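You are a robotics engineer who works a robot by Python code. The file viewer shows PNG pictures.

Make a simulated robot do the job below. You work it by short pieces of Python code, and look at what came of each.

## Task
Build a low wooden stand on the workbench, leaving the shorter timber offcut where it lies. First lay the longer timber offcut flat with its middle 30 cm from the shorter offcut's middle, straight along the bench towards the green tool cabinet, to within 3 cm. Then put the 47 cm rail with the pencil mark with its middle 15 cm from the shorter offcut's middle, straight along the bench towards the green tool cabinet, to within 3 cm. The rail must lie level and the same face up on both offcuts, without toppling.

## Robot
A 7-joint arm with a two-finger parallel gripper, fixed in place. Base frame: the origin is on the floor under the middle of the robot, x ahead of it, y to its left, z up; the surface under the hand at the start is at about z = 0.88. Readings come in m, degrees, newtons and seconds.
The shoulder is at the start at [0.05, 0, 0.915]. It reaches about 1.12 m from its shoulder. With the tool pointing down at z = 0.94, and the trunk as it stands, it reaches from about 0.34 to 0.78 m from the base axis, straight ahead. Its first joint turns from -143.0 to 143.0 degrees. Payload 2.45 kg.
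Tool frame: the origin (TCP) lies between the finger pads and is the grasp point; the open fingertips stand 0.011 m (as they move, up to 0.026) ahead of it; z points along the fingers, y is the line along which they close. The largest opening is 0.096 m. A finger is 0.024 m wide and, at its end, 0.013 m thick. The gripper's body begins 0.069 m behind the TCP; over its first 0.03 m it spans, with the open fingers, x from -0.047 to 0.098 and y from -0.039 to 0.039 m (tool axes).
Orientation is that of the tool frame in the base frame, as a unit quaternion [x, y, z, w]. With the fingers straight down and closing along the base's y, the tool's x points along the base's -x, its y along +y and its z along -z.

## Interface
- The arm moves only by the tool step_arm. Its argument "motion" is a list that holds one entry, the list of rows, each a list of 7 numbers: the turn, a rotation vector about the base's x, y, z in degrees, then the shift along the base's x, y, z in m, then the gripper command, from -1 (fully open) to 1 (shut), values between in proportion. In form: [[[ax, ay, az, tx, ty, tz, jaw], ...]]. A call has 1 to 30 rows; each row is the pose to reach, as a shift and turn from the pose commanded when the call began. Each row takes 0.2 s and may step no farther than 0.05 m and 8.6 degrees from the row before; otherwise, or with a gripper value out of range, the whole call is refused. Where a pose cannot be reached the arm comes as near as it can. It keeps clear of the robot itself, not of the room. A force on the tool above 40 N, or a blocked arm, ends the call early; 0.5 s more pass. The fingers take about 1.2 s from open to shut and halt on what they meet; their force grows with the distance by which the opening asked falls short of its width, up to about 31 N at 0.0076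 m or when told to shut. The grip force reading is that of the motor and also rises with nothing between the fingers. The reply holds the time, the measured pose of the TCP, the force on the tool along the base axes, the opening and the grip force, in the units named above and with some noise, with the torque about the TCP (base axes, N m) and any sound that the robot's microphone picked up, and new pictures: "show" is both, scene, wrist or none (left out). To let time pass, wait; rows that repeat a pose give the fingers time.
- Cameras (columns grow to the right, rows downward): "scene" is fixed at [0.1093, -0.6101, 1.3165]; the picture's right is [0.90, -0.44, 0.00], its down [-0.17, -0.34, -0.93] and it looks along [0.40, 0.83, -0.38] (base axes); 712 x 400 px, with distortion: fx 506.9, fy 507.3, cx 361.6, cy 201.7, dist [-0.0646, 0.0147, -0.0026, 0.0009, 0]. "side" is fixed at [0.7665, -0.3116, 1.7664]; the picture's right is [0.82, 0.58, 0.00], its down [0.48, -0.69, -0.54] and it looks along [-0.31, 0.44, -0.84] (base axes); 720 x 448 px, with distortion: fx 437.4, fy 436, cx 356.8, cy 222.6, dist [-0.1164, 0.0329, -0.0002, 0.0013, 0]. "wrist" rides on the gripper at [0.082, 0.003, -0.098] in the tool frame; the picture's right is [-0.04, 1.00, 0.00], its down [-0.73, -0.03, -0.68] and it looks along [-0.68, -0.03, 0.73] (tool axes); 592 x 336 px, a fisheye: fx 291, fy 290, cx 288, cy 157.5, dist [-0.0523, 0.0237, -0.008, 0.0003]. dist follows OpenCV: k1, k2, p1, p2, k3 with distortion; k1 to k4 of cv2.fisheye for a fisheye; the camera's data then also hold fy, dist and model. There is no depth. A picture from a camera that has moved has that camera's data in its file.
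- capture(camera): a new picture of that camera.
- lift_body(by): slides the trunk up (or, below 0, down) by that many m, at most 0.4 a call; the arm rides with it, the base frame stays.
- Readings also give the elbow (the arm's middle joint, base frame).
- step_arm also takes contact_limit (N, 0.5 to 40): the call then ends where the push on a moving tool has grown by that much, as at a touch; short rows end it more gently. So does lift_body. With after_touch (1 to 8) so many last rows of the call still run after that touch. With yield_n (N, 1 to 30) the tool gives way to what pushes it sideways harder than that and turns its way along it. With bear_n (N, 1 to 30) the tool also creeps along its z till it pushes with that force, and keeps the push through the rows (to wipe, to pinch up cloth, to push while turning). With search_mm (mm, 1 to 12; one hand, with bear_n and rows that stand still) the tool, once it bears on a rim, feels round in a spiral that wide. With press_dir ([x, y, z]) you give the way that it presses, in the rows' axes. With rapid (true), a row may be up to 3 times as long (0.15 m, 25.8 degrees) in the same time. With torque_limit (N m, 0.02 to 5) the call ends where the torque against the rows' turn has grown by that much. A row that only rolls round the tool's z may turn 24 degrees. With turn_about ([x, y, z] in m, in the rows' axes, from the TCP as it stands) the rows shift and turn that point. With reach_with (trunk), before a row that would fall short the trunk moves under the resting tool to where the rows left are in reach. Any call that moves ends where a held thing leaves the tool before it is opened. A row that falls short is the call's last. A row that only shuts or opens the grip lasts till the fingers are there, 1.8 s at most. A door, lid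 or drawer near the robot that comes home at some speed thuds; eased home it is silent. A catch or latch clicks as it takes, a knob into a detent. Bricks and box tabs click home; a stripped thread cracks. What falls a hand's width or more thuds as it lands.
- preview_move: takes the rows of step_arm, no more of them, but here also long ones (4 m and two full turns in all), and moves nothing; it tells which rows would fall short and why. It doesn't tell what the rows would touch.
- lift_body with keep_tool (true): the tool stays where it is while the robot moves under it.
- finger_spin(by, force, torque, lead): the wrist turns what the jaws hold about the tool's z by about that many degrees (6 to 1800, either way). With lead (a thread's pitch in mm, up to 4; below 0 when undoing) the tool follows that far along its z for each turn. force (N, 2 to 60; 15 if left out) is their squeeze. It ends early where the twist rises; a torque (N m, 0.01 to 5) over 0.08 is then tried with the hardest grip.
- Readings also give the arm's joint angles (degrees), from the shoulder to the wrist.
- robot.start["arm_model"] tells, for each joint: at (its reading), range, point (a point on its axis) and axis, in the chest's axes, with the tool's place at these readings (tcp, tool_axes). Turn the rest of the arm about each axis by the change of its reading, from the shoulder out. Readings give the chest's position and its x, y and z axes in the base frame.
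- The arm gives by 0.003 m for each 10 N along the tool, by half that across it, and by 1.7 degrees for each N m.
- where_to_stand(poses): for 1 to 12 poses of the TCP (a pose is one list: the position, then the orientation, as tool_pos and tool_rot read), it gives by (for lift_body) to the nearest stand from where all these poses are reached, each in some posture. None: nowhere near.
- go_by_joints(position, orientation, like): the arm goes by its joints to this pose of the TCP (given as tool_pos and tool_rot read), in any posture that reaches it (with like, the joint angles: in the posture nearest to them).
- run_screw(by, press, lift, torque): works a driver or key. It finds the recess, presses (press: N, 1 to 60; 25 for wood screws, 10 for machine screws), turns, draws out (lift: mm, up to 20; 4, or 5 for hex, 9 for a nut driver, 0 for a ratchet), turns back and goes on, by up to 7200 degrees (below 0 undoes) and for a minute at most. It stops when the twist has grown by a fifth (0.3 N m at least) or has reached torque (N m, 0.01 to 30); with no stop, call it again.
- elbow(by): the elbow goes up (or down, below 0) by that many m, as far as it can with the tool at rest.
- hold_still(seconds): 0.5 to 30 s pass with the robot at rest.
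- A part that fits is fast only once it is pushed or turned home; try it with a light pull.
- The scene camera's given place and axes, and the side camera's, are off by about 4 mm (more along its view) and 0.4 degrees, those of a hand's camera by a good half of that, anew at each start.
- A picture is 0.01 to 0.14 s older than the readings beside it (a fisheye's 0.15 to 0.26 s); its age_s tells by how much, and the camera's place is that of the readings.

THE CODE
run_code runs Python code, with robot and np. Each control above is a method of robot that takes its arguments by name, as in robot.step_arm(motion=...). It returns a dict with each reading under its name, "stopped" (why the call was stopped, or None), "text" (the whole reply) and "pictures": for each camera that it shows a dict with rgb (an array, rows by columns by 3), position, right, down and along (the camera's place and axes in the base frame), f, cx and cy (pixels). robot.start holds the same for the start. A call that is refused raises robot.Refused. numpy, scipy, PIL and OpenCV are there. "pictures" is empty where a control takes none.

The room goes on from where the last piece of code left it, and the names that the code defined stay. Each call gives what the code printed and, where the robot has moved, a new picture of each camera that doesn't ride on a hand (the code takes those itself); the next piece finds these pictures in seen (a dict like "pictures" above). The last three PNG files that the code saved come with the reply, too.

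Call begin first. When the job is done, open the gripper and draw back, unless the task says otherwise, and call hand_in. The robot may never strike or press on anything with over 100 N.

Request:
begin()

```text
The code runs in /workdir/runs/start0.
clock: 0.0
tool_pos: [0.3732, 0.4504, 1.1199]
tool_rot: [-0.001, 1.0, 0.0, 0.001]
wrist_force: [-0.5, 0.2, -0.6]
moment: [0.02, -0.01, 0.02]
finger_gap: 0.096
grip_force: 0.0
joint angles: [-54.2, 10.7, 0.0, 13.7, 0.1, 31.1, 54.3]
elbow: [0.2426, 0.2627, 1.4161]
trunk travel left (down, up): [-0.575, 0.065]
chest position: [-0.0004, 0.0008, 0.9995]
chest axes: [[1.0, -0.0004, 0.0], [0.0004, 1.0, -0.0003], [0.0, 0.0003, 1.0]]
at 0 s; pictures: scene, side
```

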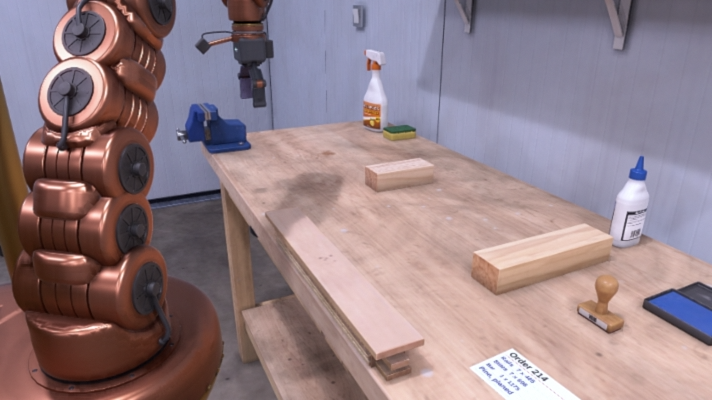

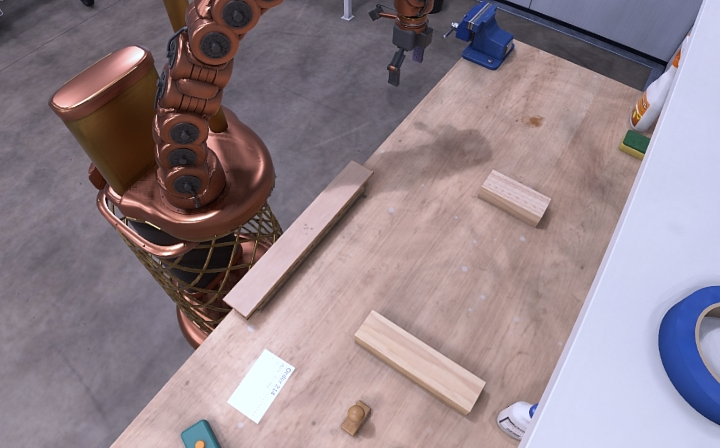

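```python
from PIL import Image
import cv2
print(robot.start.keys())
print(robot.start['arm_model'])
print(robot.start['text'])
def save(p,name,s=2):
    im=Image.fromarray(p['rgb']); im=im.resize((int(im.width*s),int(im.height*s)),Image.LANCZOS); im.save(name)
P={}
for c in ['scene','side','wrist']:
    r=robot.capture(camera=c)
    P[c]=r['pictures'][c]
    print({k:v for k,v in P[c].items() if k!='rgb'})
    save(P[c],c+'.png',2.2)
```

```text
dict_keys(['stopped', 'text', 'clock', 'tool_pos', 'tool_rot', 'wrist_force', 'moment', 'finger_gap', 'grip_force', 'joint angles', 'elbow', 'trunk travel left (down, up)', 'chest position', 'chest axes', 'pictures', 'arm_model'])
{'at': [-54.2, 10.65, -0.05, 13.68, 0.08, 31.12, 54.25], 'range': [[-141.0, 141.0], [-24.0, 37.0], [-36.0, 36.0], [-17.0, 37.0], [-164.0, 164.0], [-39.0, 39.0], [-172.0, 172.0]], 'point': [[0.05, -0.0002, -0.0849], [0.0723, 0.0307, 0.1335], [0.1155, 0.0905, 0.2518], [0.2399, 0.2637, 0.4157], [0.2805, 0.3202, 0.4198], [0.3736, 0.4496, 0.3312], [0.3736, 0.4495, 0.2712]], 'axis': [[0.0, 0.0003, -1.0], [-2.4332, 1.7549, 0.0005], [0.9927, 1.3766, -1.0581], [-3.2463, 2.3369, -0.0052], [0.5832, 0.8102, 0.0583], [-2.4349, 1.7525, 0.0003], [-0.0003, -0.0003, -1.0]], 'slides': [False, False, False, False, False, False, False], 'tcp': [0.3736, 0.4495, 0.1196], 'tool_axes': [[-1.0, 0.0, 0.0003], [0.0, 1.0, -0.0003], [-0.0003, -0.0003, -1.0]]}
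clock: 0.0
tool_pos: [0.3732, 0.4504, 1.1199]
tool_rot: [-0.001, 1.0, 0.0, 0.001]
wrist_force: [-0.5, 0.2, -0.6]
moment: [0.02, -0.01, 0.02]
finger_gap: 0.096
grip_force: 0.0
joint angles: [-54.2, 10.7, 0.0, 13.7, 0.1, 31.1, 54.3]
elbow: [0.2426, 0.2627, 1.4161]
trunk travel left (down, up): [-0.575, 0.065]
chest position: [-0.0004, 0.0008, 0.9995]
chest axes: [[1.0, -0.0004, 0.0], [0.0004, 1.0, -0.0003], [0.0, 0.0003, 1.0]]
{'position': array([ 0.1093, -0.6101,  1.3165]), 'right': array([ 0.8995, -0.4368,  0.    ]), 'down': array([-0.1657, -0.3413, -0.9252]), 'along': array([ 0.4042,  0.8323, -0.3794]), 'f': 506.9, 'cx': 361.6, 'cy': 201.7, 'fy': 507.3, 'dist': array([-0.0646,  0.0147, -0.0026,  0.0009,  0.    ]), 'model': 'radial', 'age_s': 0.023}
{'position': array([ 0.7665, -0.3116,  1.7664]), 'right': array([0.8176, 0.5758, 0.    ]), 'down': array([ 0.4847, -0.6883, -0.5397]), 'along': array([-0.3108,  0.4413, -0.8418]), 'f': 437.4, 'cx': 356.8, 'cy': 222.6, 'fy': 436.0, 'dist': array([-0.1164,  0.0329, -0.0002,  0.0013,  0.    ]), 'model': 'radial', 'age_s': 0.03}
{'position': array([0.2932, 0.4533, 1.2182]), 'right': array([4.150e-02, 9.992e-01, 4.000e-04]), 'down': array([ 0.7347, -0.0308,  0.6778]), 'along': array([ 0.6772, -0.0278, -0.7353]), 'f': 291.0, 'cx': 288.0, 'cy': 157.5, 'fy': 290.0, 'dist': array([-0.0523,  0.0237, -0.008 ,  0.0003]), 'model': 'fisheye', 'age_s': 0.207}
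at 0 s; pictures: scene.png, side.png, wrist.png
```

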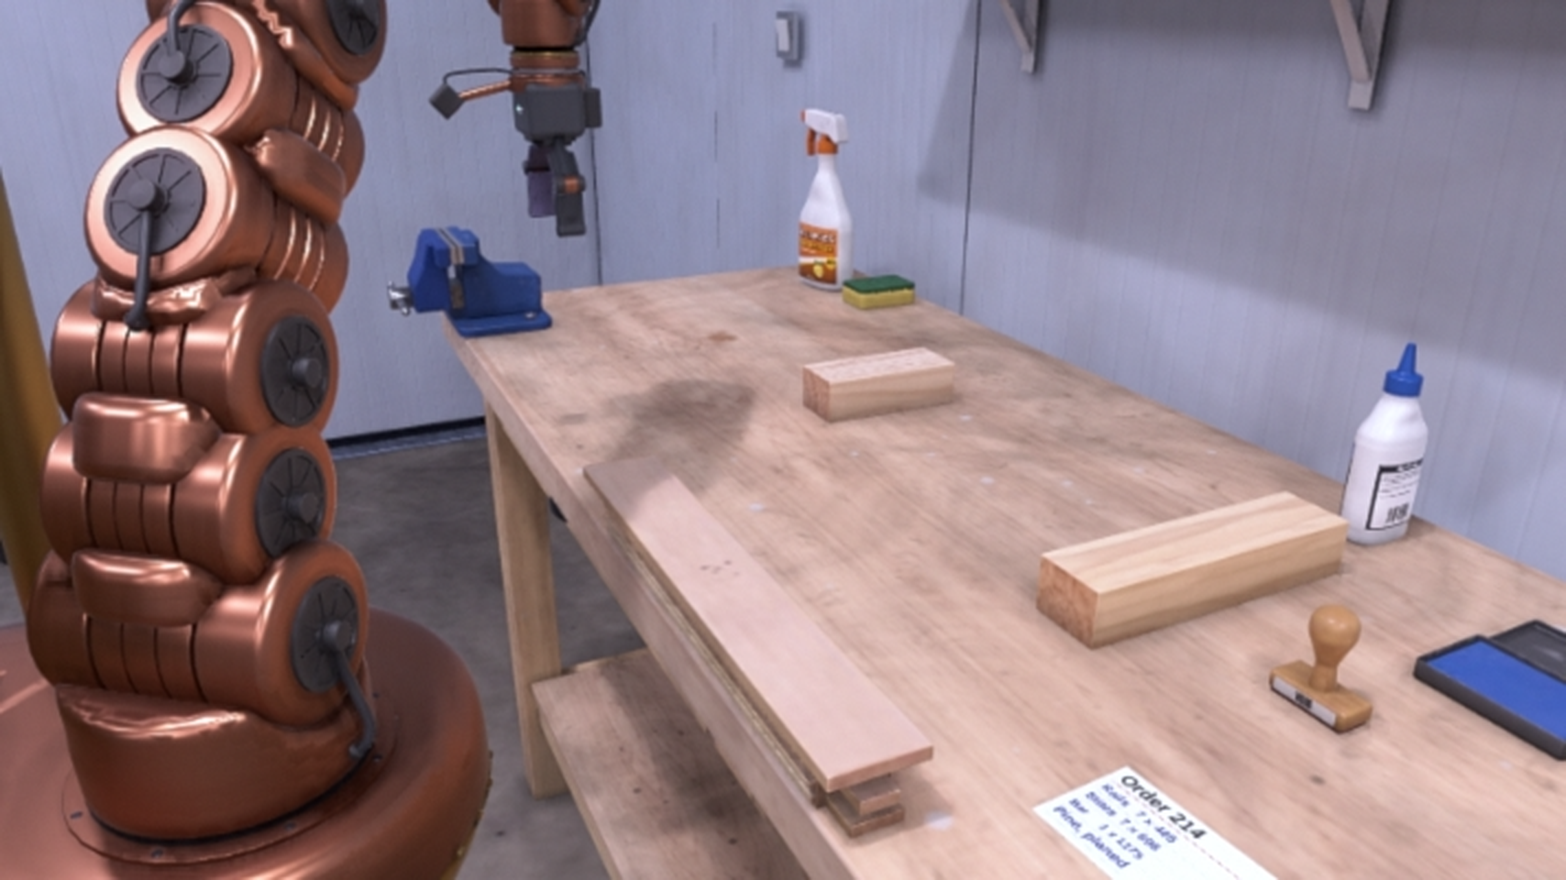

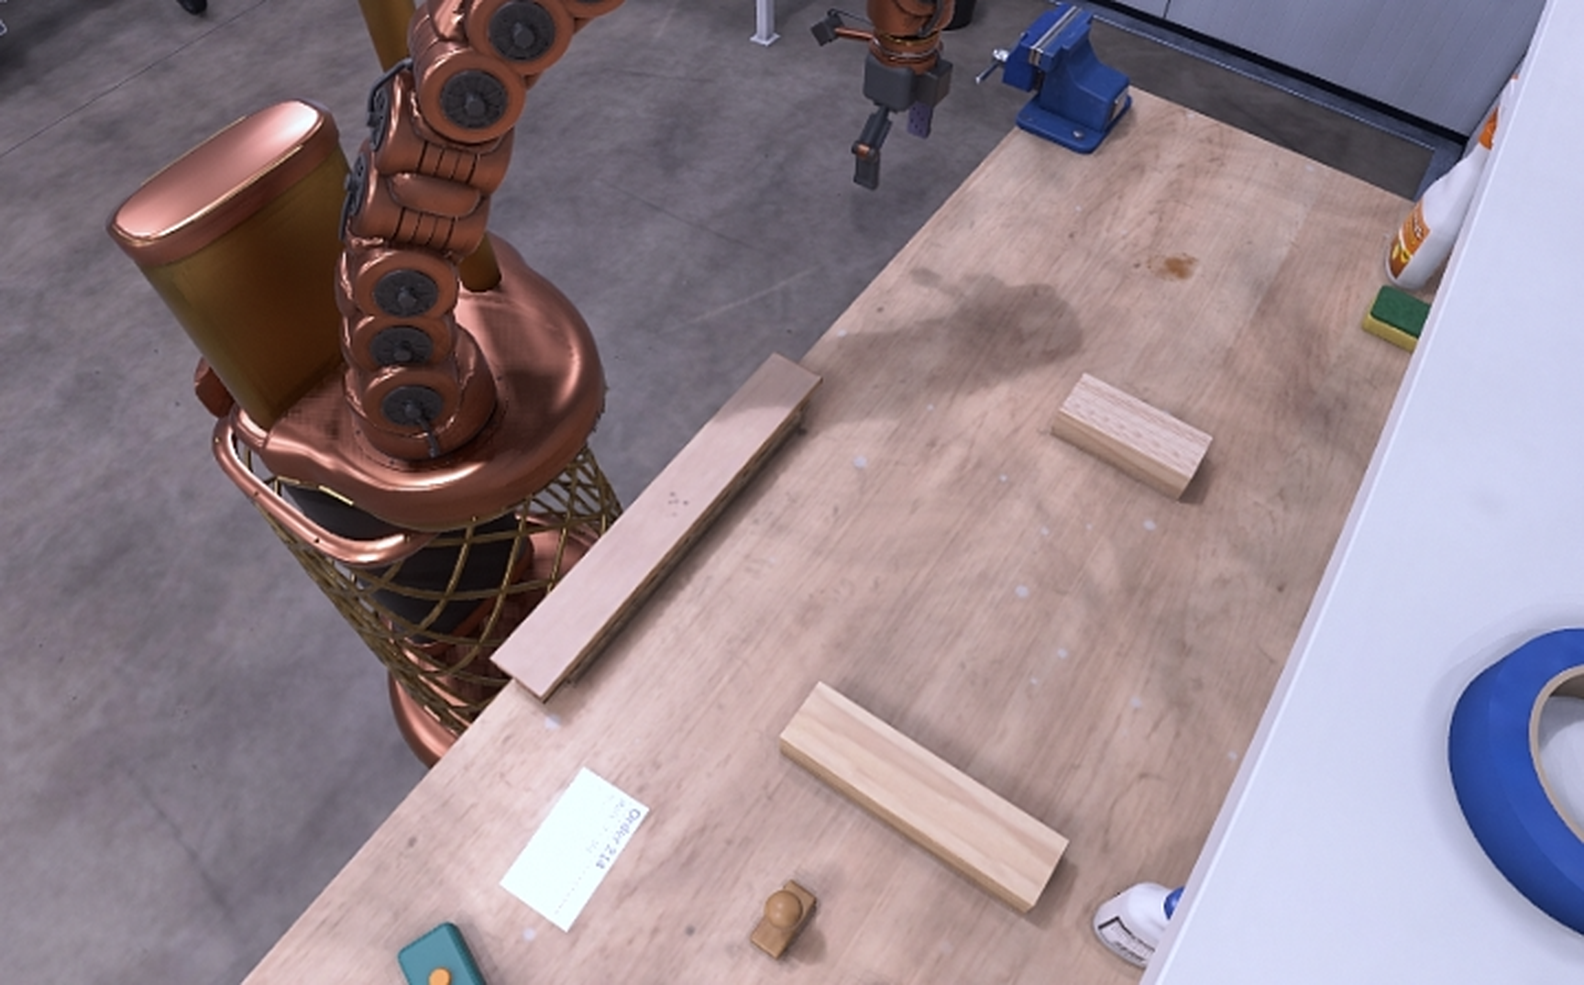

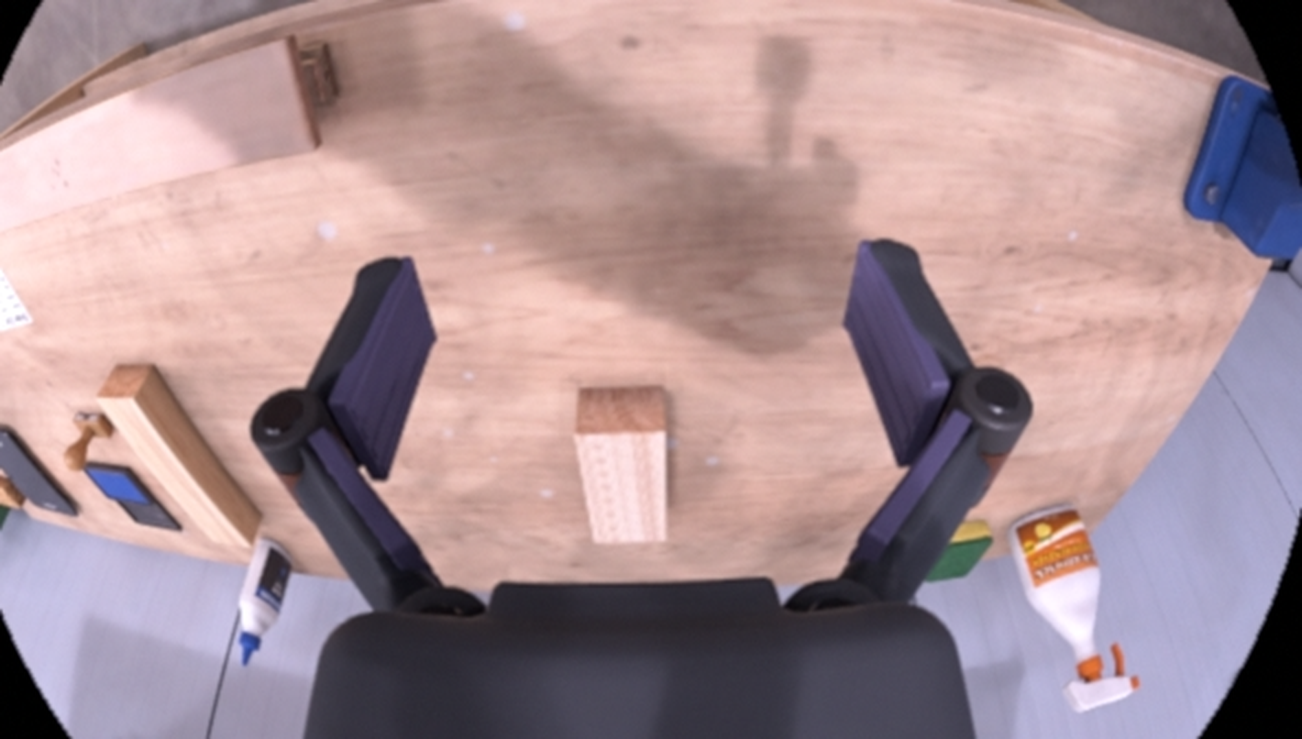

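```python
from scipy.spatial.transform import Rotation as R
def Kof(p): return np.array([[p['f'],0,p['cx']],[0,p['fy'],p['cy']],[0,0,1.]])
def ray(p,u,v):
    pt=np.array([[[u,v]]],float)
    if p['model']=='fisheye':
        xd=(u-p['cx'])/p['f']; yd=(v-p['cy'])/p['fy']; rd=np.hypot(xd,yd); k=p['dist']; th=rd
        for _ in range(30):
            f=th*(1+k[0]*th**2+k[1]*th**4+k[2]*th**6+k[3]*th**8)-rd
            df=1+3*k[0]*th**2+5*k[1]*th**4+7*k[2]*th**6+9*k[3]*th**8
            th-=f/df
        d=np.array([np.sin(th)*xd/max(rd,1e-9),np.sin(th)*yd/max(rd,1e-9),np.cos(th)])
    else:
        x,y=cv2.undistortPointsIter(pt,Kof(p),np.array(p['dist']),None,None,(3,100,1e-10))[0,0]
        d=np.array([x,y,1.])
    w=d[0]*p['right']+d[1]*p['down']+d[2]*p['along']
    return np.array(p['position']),w/np.linalg.norm(w)
def onz(p,u,v,z):
    o,d=ray(p,u,v); return o+d*(z-o[2])/d[2]
def proj(p,X):
    X=np.atleast_2d(X)-p['position']
    c=np.stack([X@p['right'],X@p['down'],X@p['along']],1)
    if p['model']=='fisheye':
        r=np.hypot(c[:,0],c[:,1]); th=np.arctan2(r,c[:,2]); k=p['dist']
        rd=th*(1+k[0]*th**2+k[1]*th**4+k[2]*th**6+k[3]*th**8)
        return np.stack([p['cx']+p['f']*rd*c[:,0]/np.maximum(r,1e-9),p['cy']+p['fy']*rd*c[:,1]/np.maximum(r,1e-9)],1)
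    return cv2.projectPoints(c,np.zeros(3),np.zeros(3),Kof(p),np.array(p['dist']))[0][:,0]
def tri(obs):
    A=np.zeros((3,3));b=np.zeros(3);rs=[]
    for p,u,v in obs:
        o,d=ray(p,u,v); M=np.eye(3)-np.outer(d,d); A+=M;b+=M@o; rs.append((o,M))
    X=np.linalg.solve(A,b); return X,[round(float(np.linalg.norm(M@(X-o))),4) for o,M in rs]
def crop(p,box,name,s=6,grid=True):
    from PIL import ImageDraw
    x0,y0,x1,y1=box
    im=Image.fromarray(p['rgb']).crop(box).resize(((x1-x0)*s,(y1-y0)*s),Image.BICUBIC)
    if grid:
        d=ImageDraw.Draw(im)
        for x in range((x0+9)//10*10,x1,10):
            X=(x-x0+.5)*s; d.line([X,0,X,8],fill=(255,0,0)); d.text((X-8,9),str(x),fill=(255,0,0))
        for y in range((y0+9)//10*10,y1,10):
            Y=(y-y0+.5)*s; d.line([0,Y,8,Y],fill=(255,0,0)); d.text((10,Y-5),str(y),fill=(255,0,0))
    im.save(name)
def ortho(p,z,xr,yr,name=None,res=0.001,grid=0.05):
    # picture: up=+x, left=+y
    xs=np.arange(xr[1],xr[0],-res); ys=np.arange(yr[1],yr[0],-res)
    Y,X=np.meshgrid(ys,xs); pts=np.stack([X.ravel(),Y.ravel(),np.full(X.size,z)],1)
    uv=proj(p,pts).reshape(X.shape+(2,)).astype(np.float32)
    im=cv2.remap(p['rgb'],uv[...,0],uv[...,1],cv2.INTER_CUBIC)
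    if name:
        o=im.copy()
        if grid:
            ov=o.copy()
            for x in np.arange(np.ceil(xr[0]/grid)*grid,xr[1],grid):
                r=int(round((xr[1]-x)/res)); cv2.line(ov,(0,r),(o.shape[1],r),(0,0,255),1); cv2.putText(o,'%.2f'%x,(2,r-2),0,0.4,(0,0,0),1); cv2.putText(ov,'%.2f'%x,(2,r-2),0,0.4,(0,0,0),1)
            for y in np.arange(np.ceil(yr[0]/grid)*grid,yr[1],grid):
                c=int(round((yr[1]-y)/res)); cv2.line(ov,(c,0),(c,o.shape[0]),(0,0,255),1); cv2.putText(o,'%.2f'%y,(c+2,12),0,0.4,(0,0,0),1); cv2.putText(ov,'%.2f'%y,(c+2,12),0,0.4,(0,0,0),1)
            o=cv2.addWeighted(o,0.75,ov,0.25,0)
        Image.fromarray(o).save(name)
    return im
S=P['scene'];D=P['side'];W=P['wrist']
f=lambda a:(a[0]/2.2-0.27,a[1]/2.2-0.27)
pairs={'rail near-in':((932,748),(544,697)),'rail near-out':((828,782),(492,659)),'rail far-out':((583,467),(776,353)),'rail far-in':((655,457),(823,377)),
'long a':((1040,557),(820,682)),'long b':((1097,592),(779,738)),'long c':((1347,520),(1032,904)),'long d':((1289,491),(1069,845)),
'short a':((804,365),(1085,373)),'short b':((829,383),(1057,408)),'short c':((955,363),(1187,477)),'short d':((926,347),(1213,437)),
'spot':((937,821),(549,722)),'spot2':((757,507),(859,462)),'spot3':((987,481),(1022,592)),'stain':((722,337),(1178,266))}
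for k,(a,b) in pairs.items():
    X,e=tri([(S,*f(a)),(D,*f(b))]); print(k,X.round(4),e)
crop(S,(340,300,460,400),'a.png',9); crop(D,(200,140,400,340),'b.png',6); crop(W,(0,0,200,100),'c.png',7)
```

```text
rail near-in [ 0.4022 -0.1838  0.9216] [0.0009, 0.0009]
rail near-out [ 0.3358 -0.1849  0.9222] [0.0011, 0.0011]
rail far-out [0.3353 0.2801 0.9239] [0.0031, 0.0031]
rail far-in [0.4008 0.2807 0.9226] [0.0011, 0.0011]
long a [ 0.6013 -0.0215  0.9184] [0.0013, 0.0013]
long b [ 0.6015 -0.0878  0.9216] [0.0021, 0.0021]
long c [ 0.8595 -0.0866  0.922 ] [0.0007, 0.0007]
long d [ 0.8626 -0.0248  0.9216] [0.0011, 0.0011]
short a [0.6415 0.4623 0.9211] [0.0018, 0.0018]
short b [0.6382 0.396  0.9213] [0.001, 0.001]
short c [0.7964 0.3923 0.9228] [0.0004, 0.0004]
short d [0.8004 0.4606 0.9221] [0.0002, 0.0002]
spot [ 0.4032 -0.1926  0.8754] [0.0014, 0.0014]
spot2 [0.4816 0.2357 0.8748] [0.0016, 0.0016]
spot3 [0.7092 0.1973 0.8718] [0.0015, 0.0015]
stain [0.6585 0.7505 0.8737] [0.0012, 0.0012]
at 0 s; pictures: a.png, b.png, c.png
```

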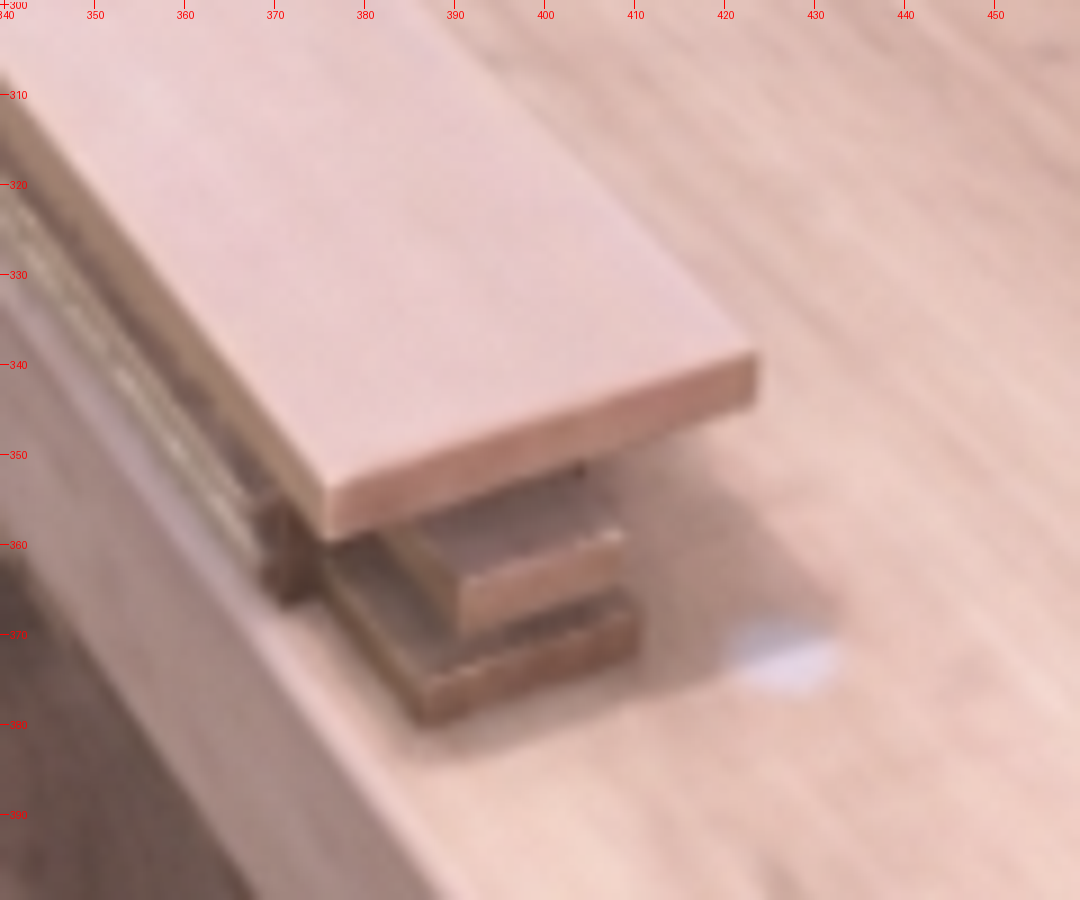

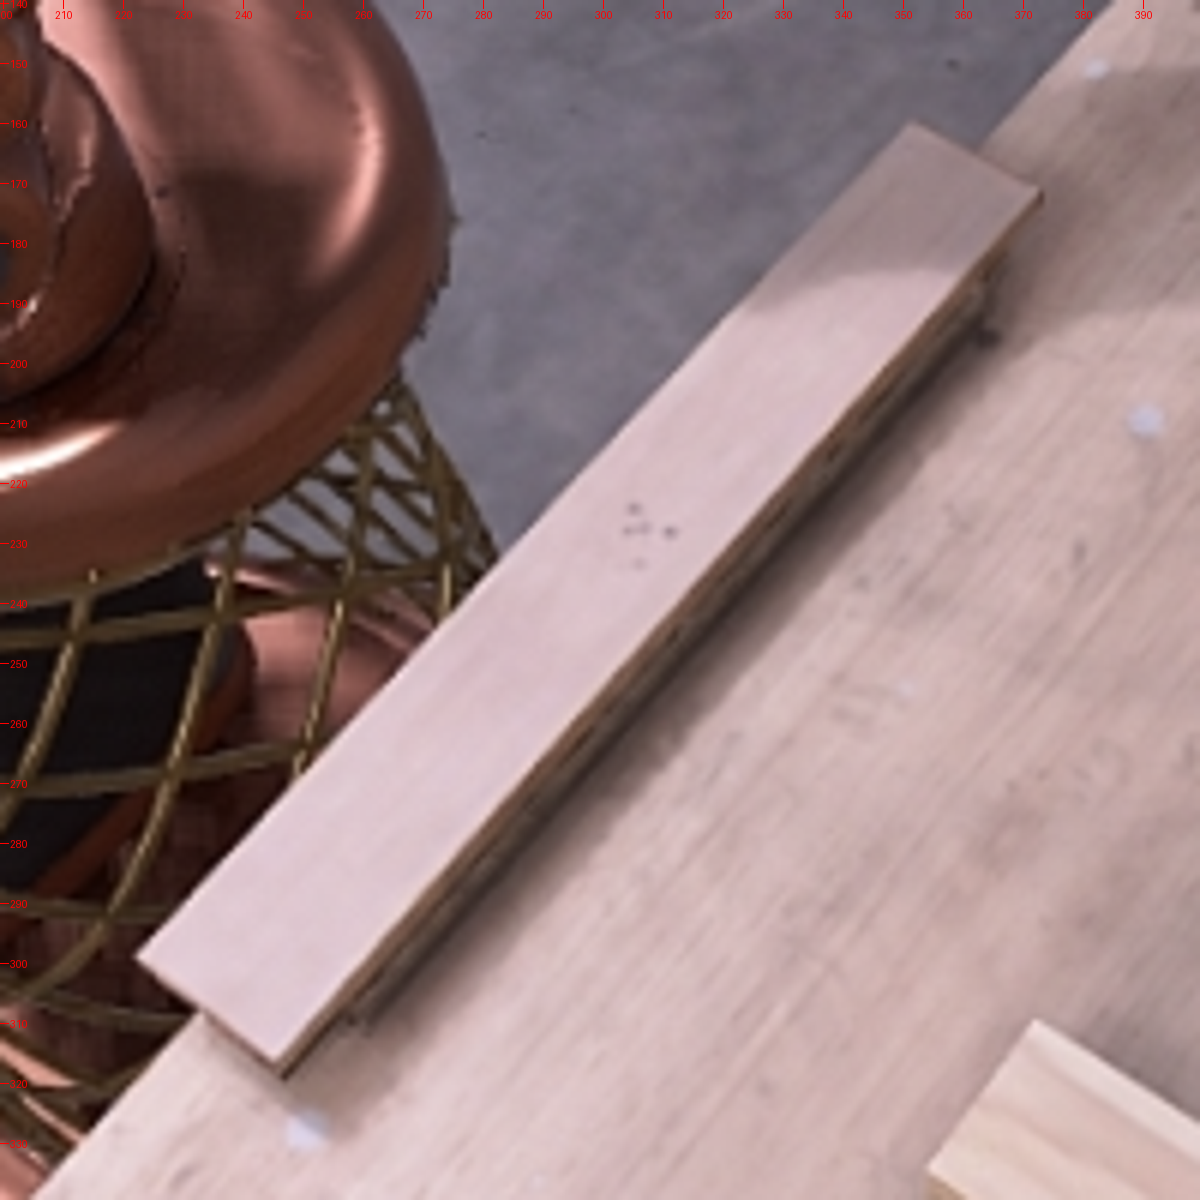

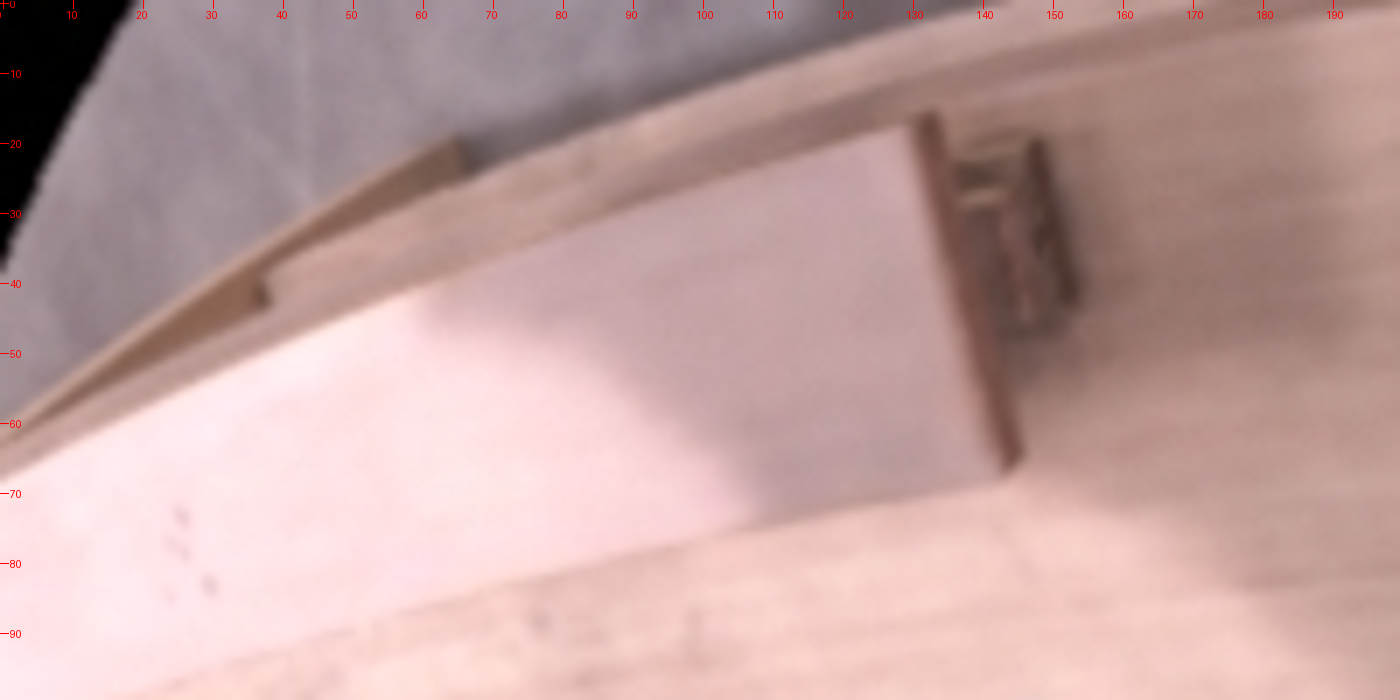

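```python
st=robot.hold_still(seconds=0.5)
def pose(r=None):
    r=r or st
    return np.array(r['tool_pos']),R.from_quat(r['tool_rot'])
R0=R.from_quat([0,1,0,0])
def Rz(a): return R.from_euler('z',a,degrees=True)
def Rx(a): return R.from_euler('x',a,degrees=True)
def Ry(a): return R.from_euler('y',a,degrees=True)
JAW=-1
def rows_to(p,rot,jaw=None,step=0.03,astep=6,n=None,smooth=True):
    jaw=JAW if jaw is None else jaw
    p0,r0=pose()
    dp=np.array(p)-p0; rv=(rot*r0.inv()).as_rotvec(degrees=True) if rot is not None else np.zeros(3)
    k=1.5 if smooth else 1
    n=n or int(max(1,np.ceil(k*np.linalg.norm(dp)/step),np.ceil(k*np.linalg.norm(rv)/astep)))
    if n>30: n=30
    t=np.arange(1,n+1)/n
    if smooth and n>2: t=3*t**2-2*t**3
    return [[*(rv*s),*(dp*s),jaw] for s in t]
def brief(r):
    print('t',r['clock'],'pos',np.round(r['tool_pos'],4),'rot',np.round((R.from_quat(r['tool_rot'])*R0.inv()).as_rotvec(degrees=True),1),'F',r['wrist_force'],'M',r['moment'],'gap',r['finger_gap'],'grip',r['grip_force'],'J',r['joint angles'],'stop',r['stopped'])
    for l in r['text'].split('\n'):
        if not any(l.startswith(k) for k in ['clock','tool_','wrist_force','moment','finger_gap','grip_force','joint angles','elbow','trunk','chest']): print('   >',l)
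def prev(p,rot,**k):
    rows=rows_to(p,rot,**k); r=robot.preview_move(motion=[[list(map(float,x)) for x in rows]]); print(r['text']); return r
def go(p,rot,jaw=None,step=0.03,astep=6,n=None,smooth=True,**k):
    global st,JAW
    rows=rows_to(p,rot,jaw,step,astep,n,smooth)
    if jaw is not None: JAW=jaw
    st=robot.step_arm(motion=[[list(map(float,x)) for x in rows]],**k); brief(st); return st
def cap(c='wrist',name=None,s=2.2):
    p=robot.capture(camera=c)['pictures'][c]
    if name: save(p,name,s)
    return p
prev([0.42,0.40,1.15],Rz(-90)*R0)
prev([0.42,0.40,1.15],Rz(-90)*Ry(-20)*R0)
prev([0.42,0.40,1.15],Rz(90)*R0)
```

```text
every row is in reach
would fall short: row 18, 19, 20, 21, 22, 23 (row 18: joint 6 at its end (1 is at the shoulder); short by 0.005 m and 5.0 degrees; the last pose is in reach with the trunk moved by 0.05 m; with reach_with the robot looks for a place from which the rows are in reach)
every row is in reach
at 1 s; pictures: scene, side
```

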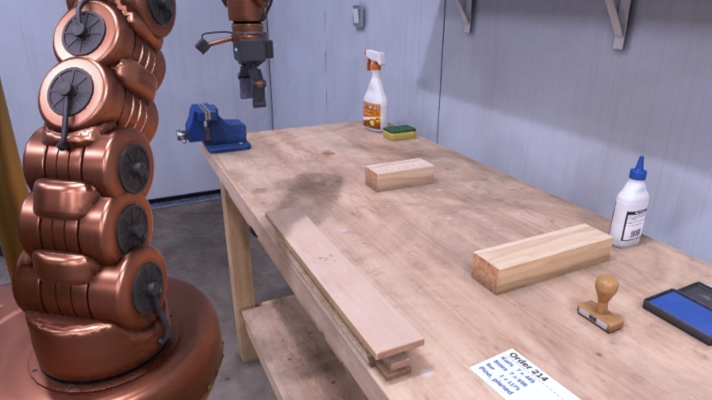

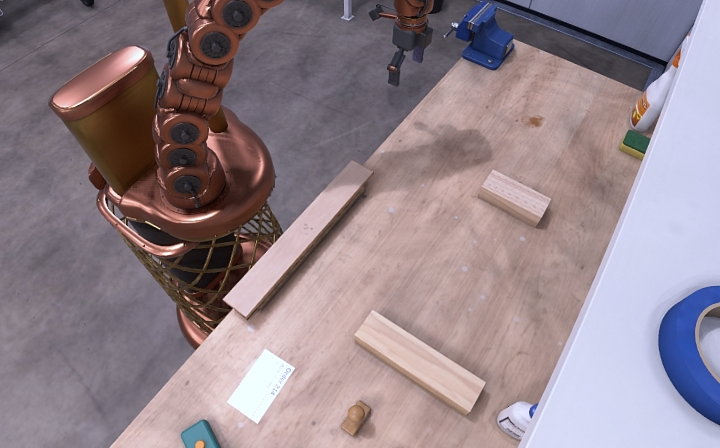

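```python
go([0.42,0.40,1.15],Rz(-90)*R0)
W1=cap('wrist','w.png')
```

```text
t 5.5 pos [0.4201 0.399  1.1489] rot [  0.1   0.  -89.8] F [0.4, 0.5, -0.3] M [0.01, -0.01, -0.05] gap 0.096 grip 0.0 J [-41.1, 10.1, -3.7, 12.7, 6.5, 32.8, 135.8] stop None
   > joints allow a turn about the tool's z of: [30.0, -310.0]
at 5 s; pictures: scene, side, w.png
```

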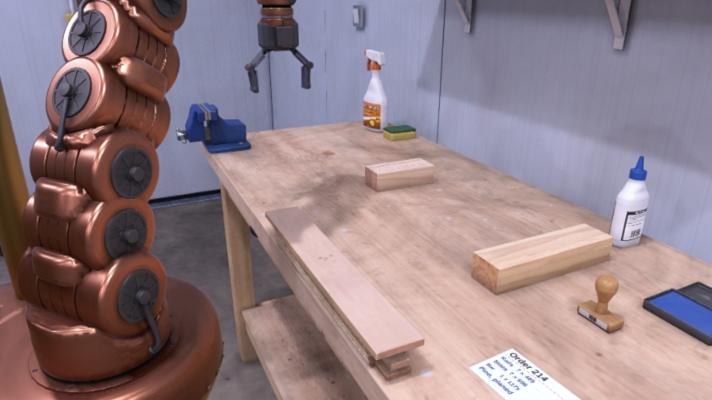

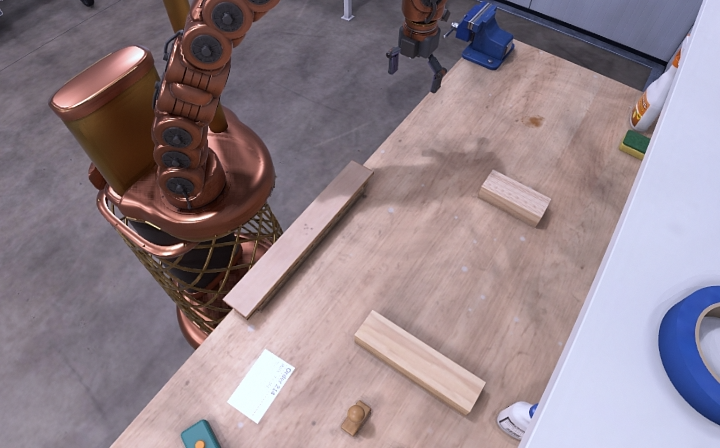

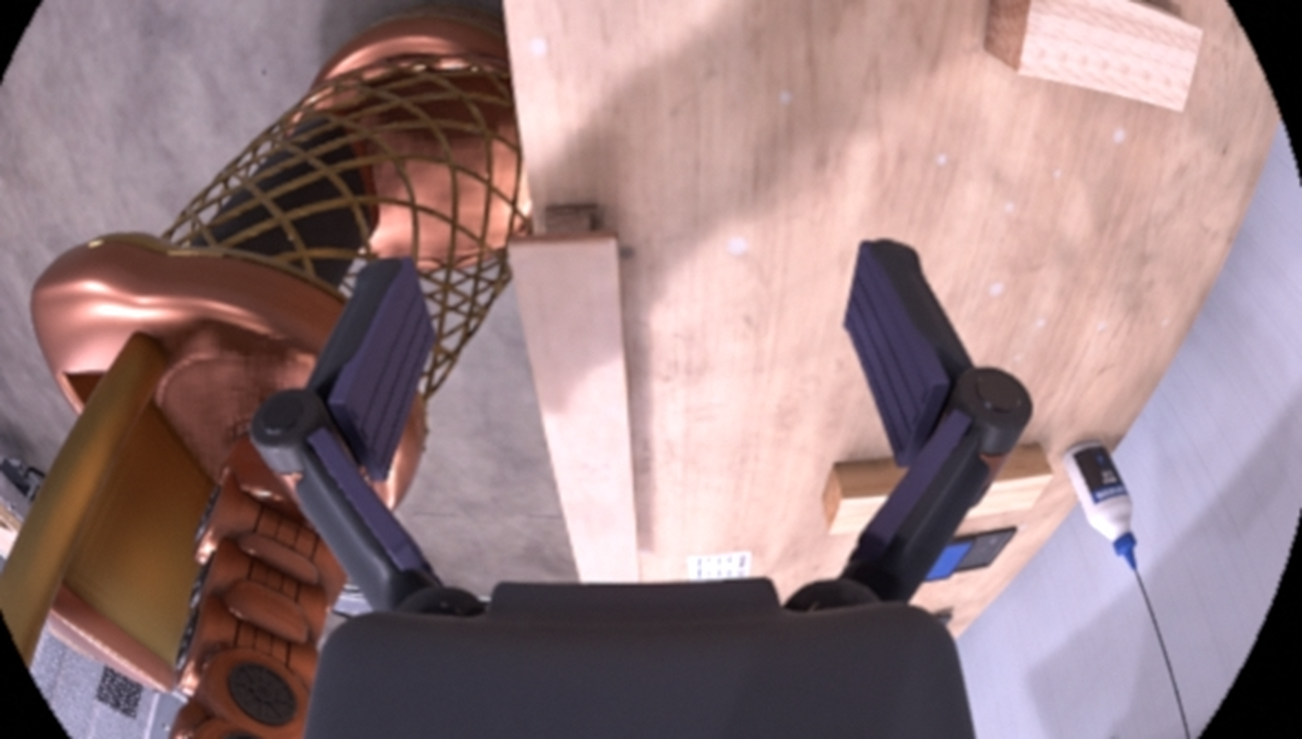

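```python
go([0.45,0.25,1.12],Rz(-30)*R0)
W2=cap('wrist','w.png')
Image.fromarray(W2['rgb'][::-1,::-1]).resize((1480,840),Image.LANCZOS).save('w.png')
```

```text
t 8.8 pos [0.4507 0.2507 1.1191] rot [  0.1  -0.3 -30.3] F [0.0, -0.2, 0.1] M [0.0, -0.01, 0.02] gap 0.096 grip 0.1 J [-40.1, 5.5, 6.3, 19.7, -12.3, 28.0, 68.1] stop None
   > joints allow a turn about the tool's z of: [120.0, -250.0]
at 9 s; pictures: scene, side, w.png
```

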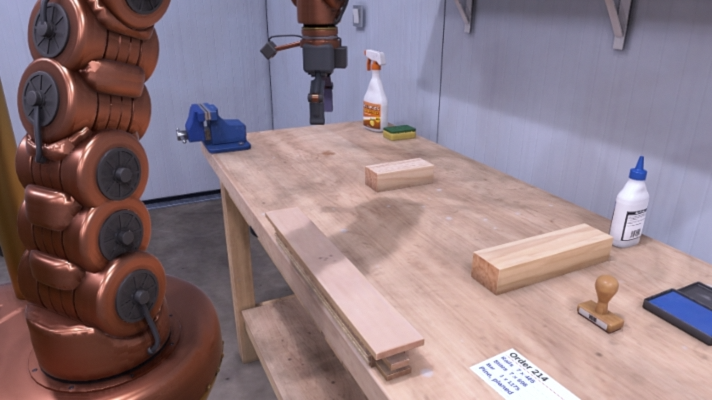

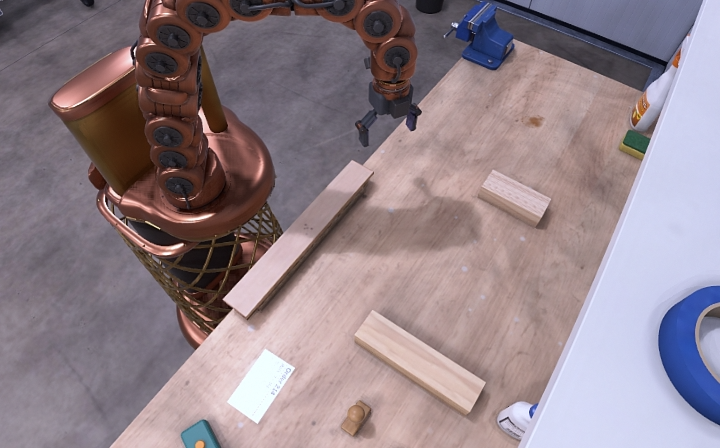

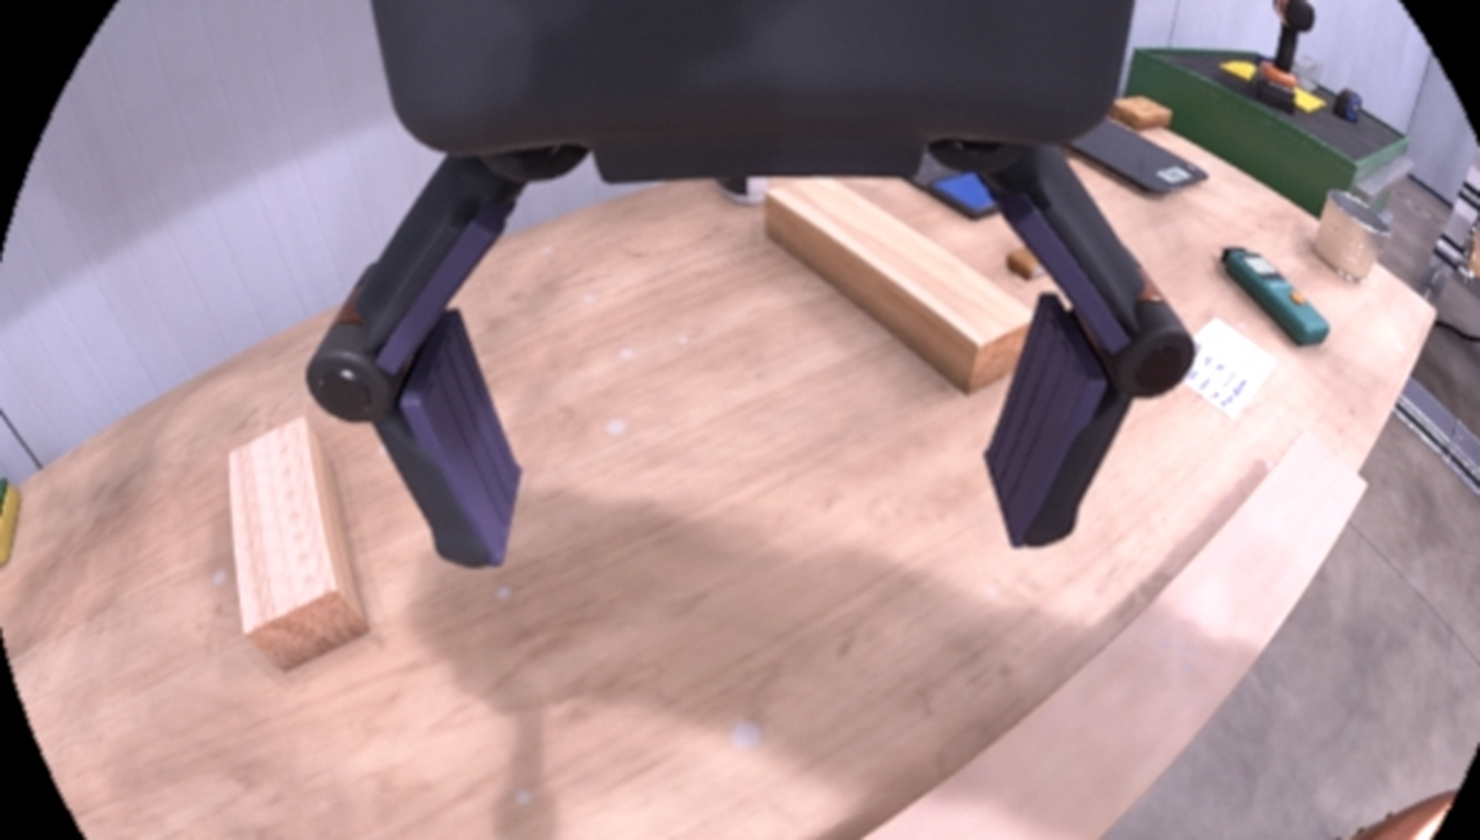

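```python
r=prev([0.52,0.15,1.05],Rz(90)*R0)
go([0.52,0.15,1.05],Rz(90)*R0)
W3=cap('wrist')
def savew(p,name='w.png'): Image.fromarray(p['rgb'][::-1,::-1]).resize((1480,840),Image.LANCZOS).save(name)
savew(W3)
crop(S,(250,195,440,395),'a.png',6)
```

```text
every row is in reach
t 15.2 pos [0.5194 0.1497 1.0501] rot [-0.1  0.1 90. ] F [-0.6, 0.1, 0.4] M [0.0, -0.01, -0.01] gap 0.096 grip 0.0 J [-46.0, 5.2, 23.9, 19.3, -46.1, 27.7, -53.5] stop None
   > joints allow a turn about the tool's z of: [250.0, -120.0]
at 15 s; pictures: scene, side, w.png, a.png
```

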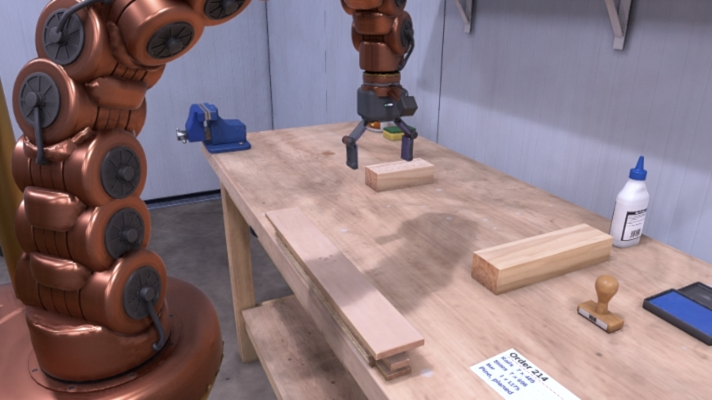

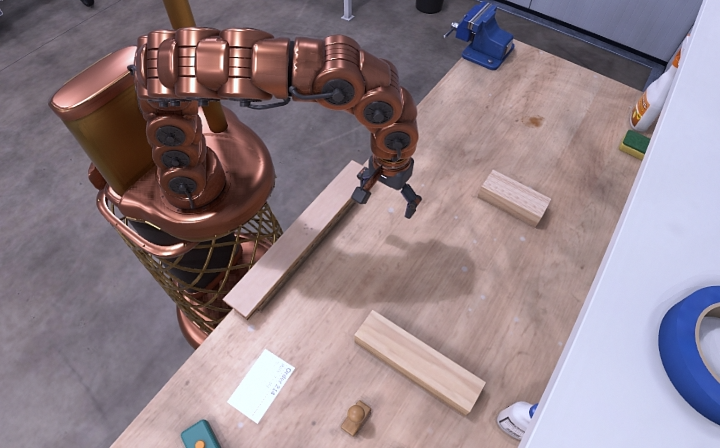

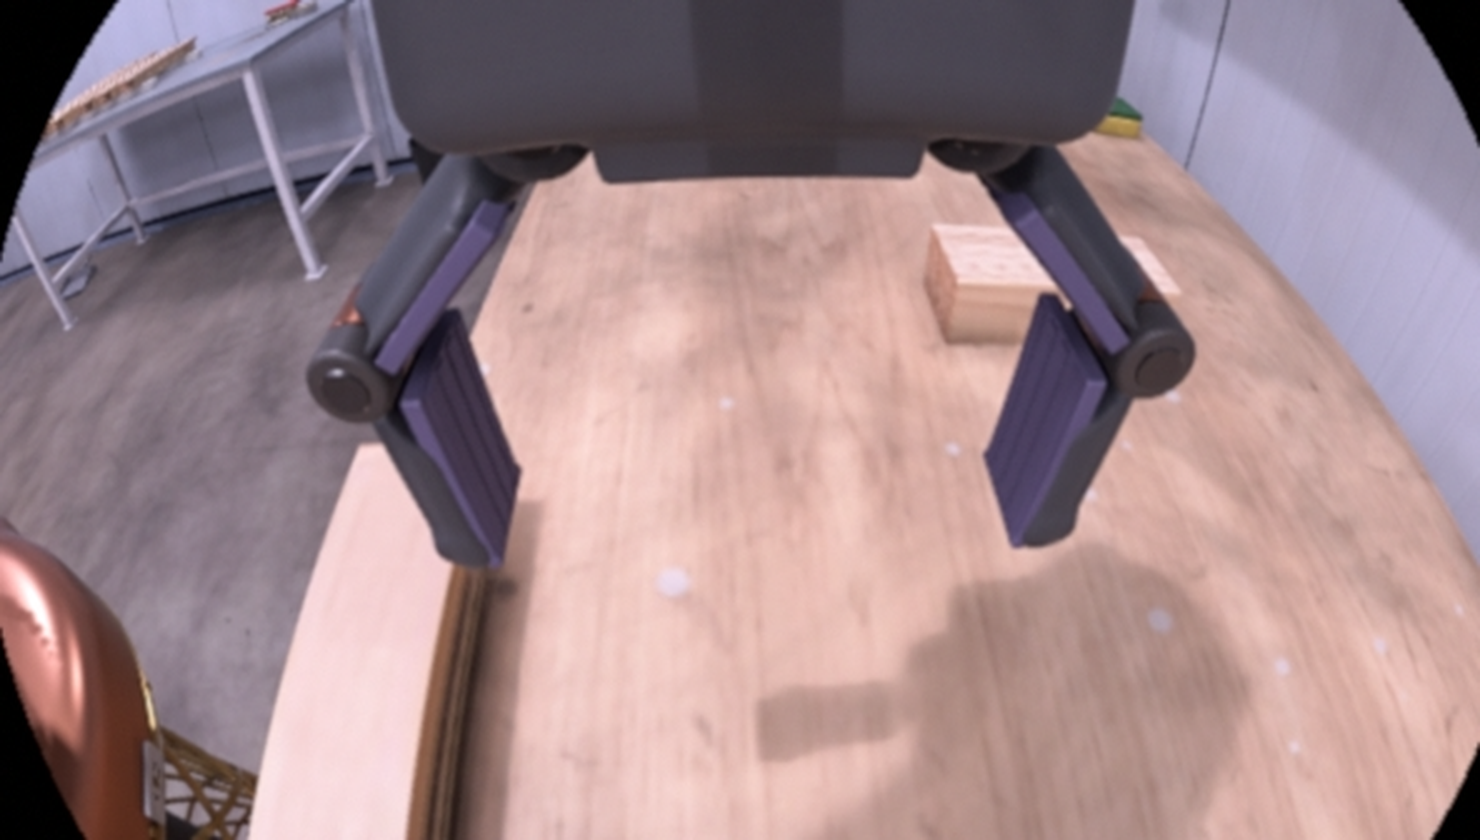

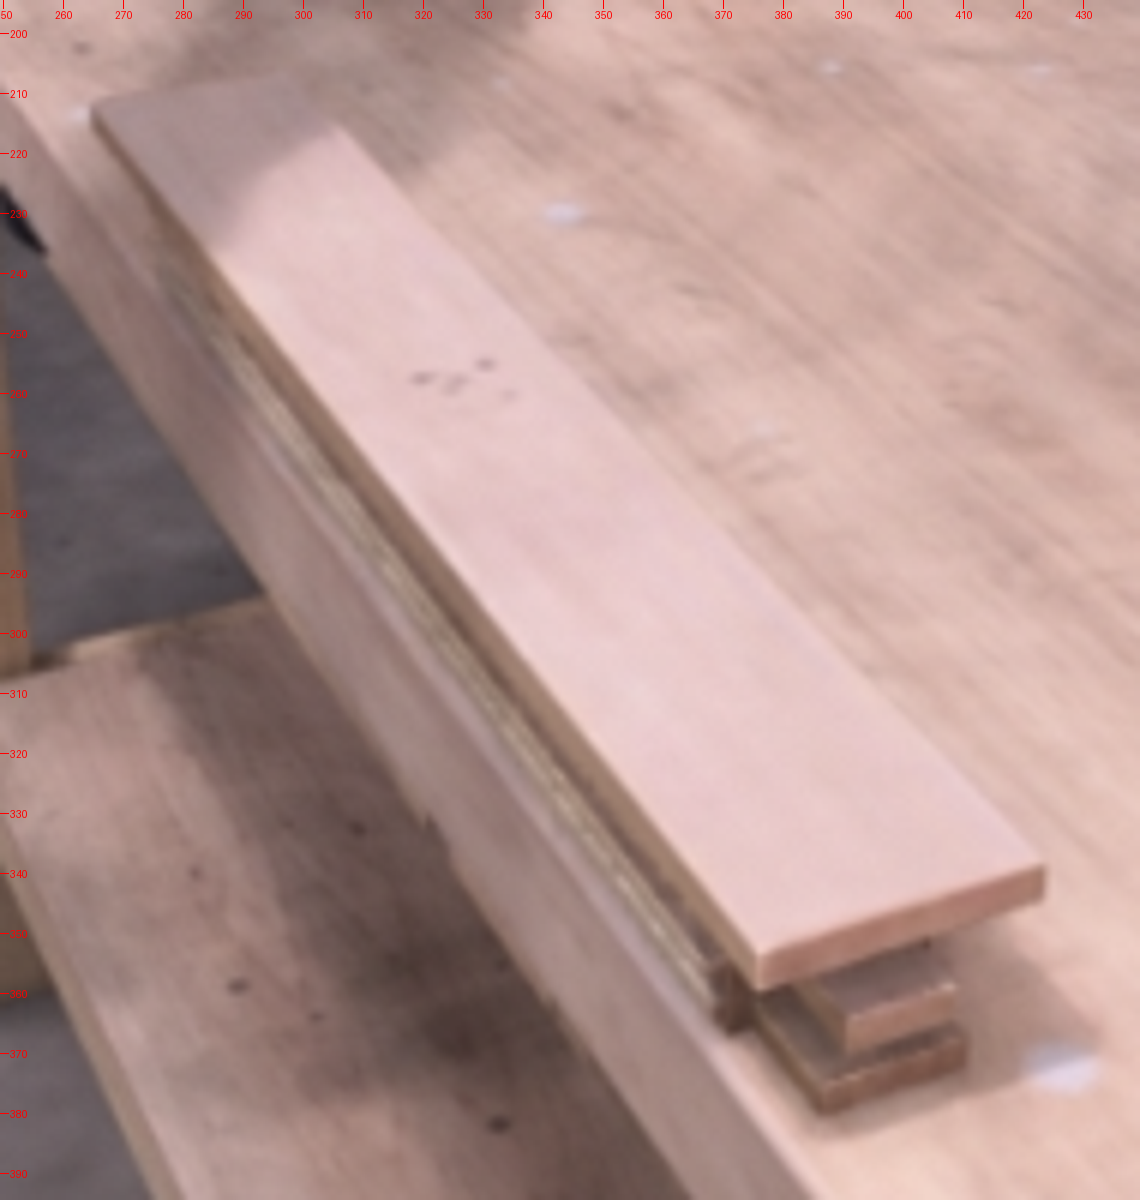

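```python
r=prev([0.55,0.09,0.95],Rz(180)*R0)
if 'every row' in r['text']:
    go([0.55,0.09,0.95],Rz(180)*R0)
    W4=cap('wrist'); savew(W4)
```

```text
every row is in reach
t 20.3 pos [0.5496 0.0916 0.9525] rot [   0.2    0.5 -179.9] F [0.9, 0.0, -0.1] M [0.02, -0.01, 0.0] gap 0.096 grip 0.1 J [-39.1, 7.3, 29.5, 20.7, -56.4, 24.0, -147.7] stop None
   > joints allow a turn about the tool's z of: [360.0, -20.0]
at 20 s; pictures: scene, side, w.png
```

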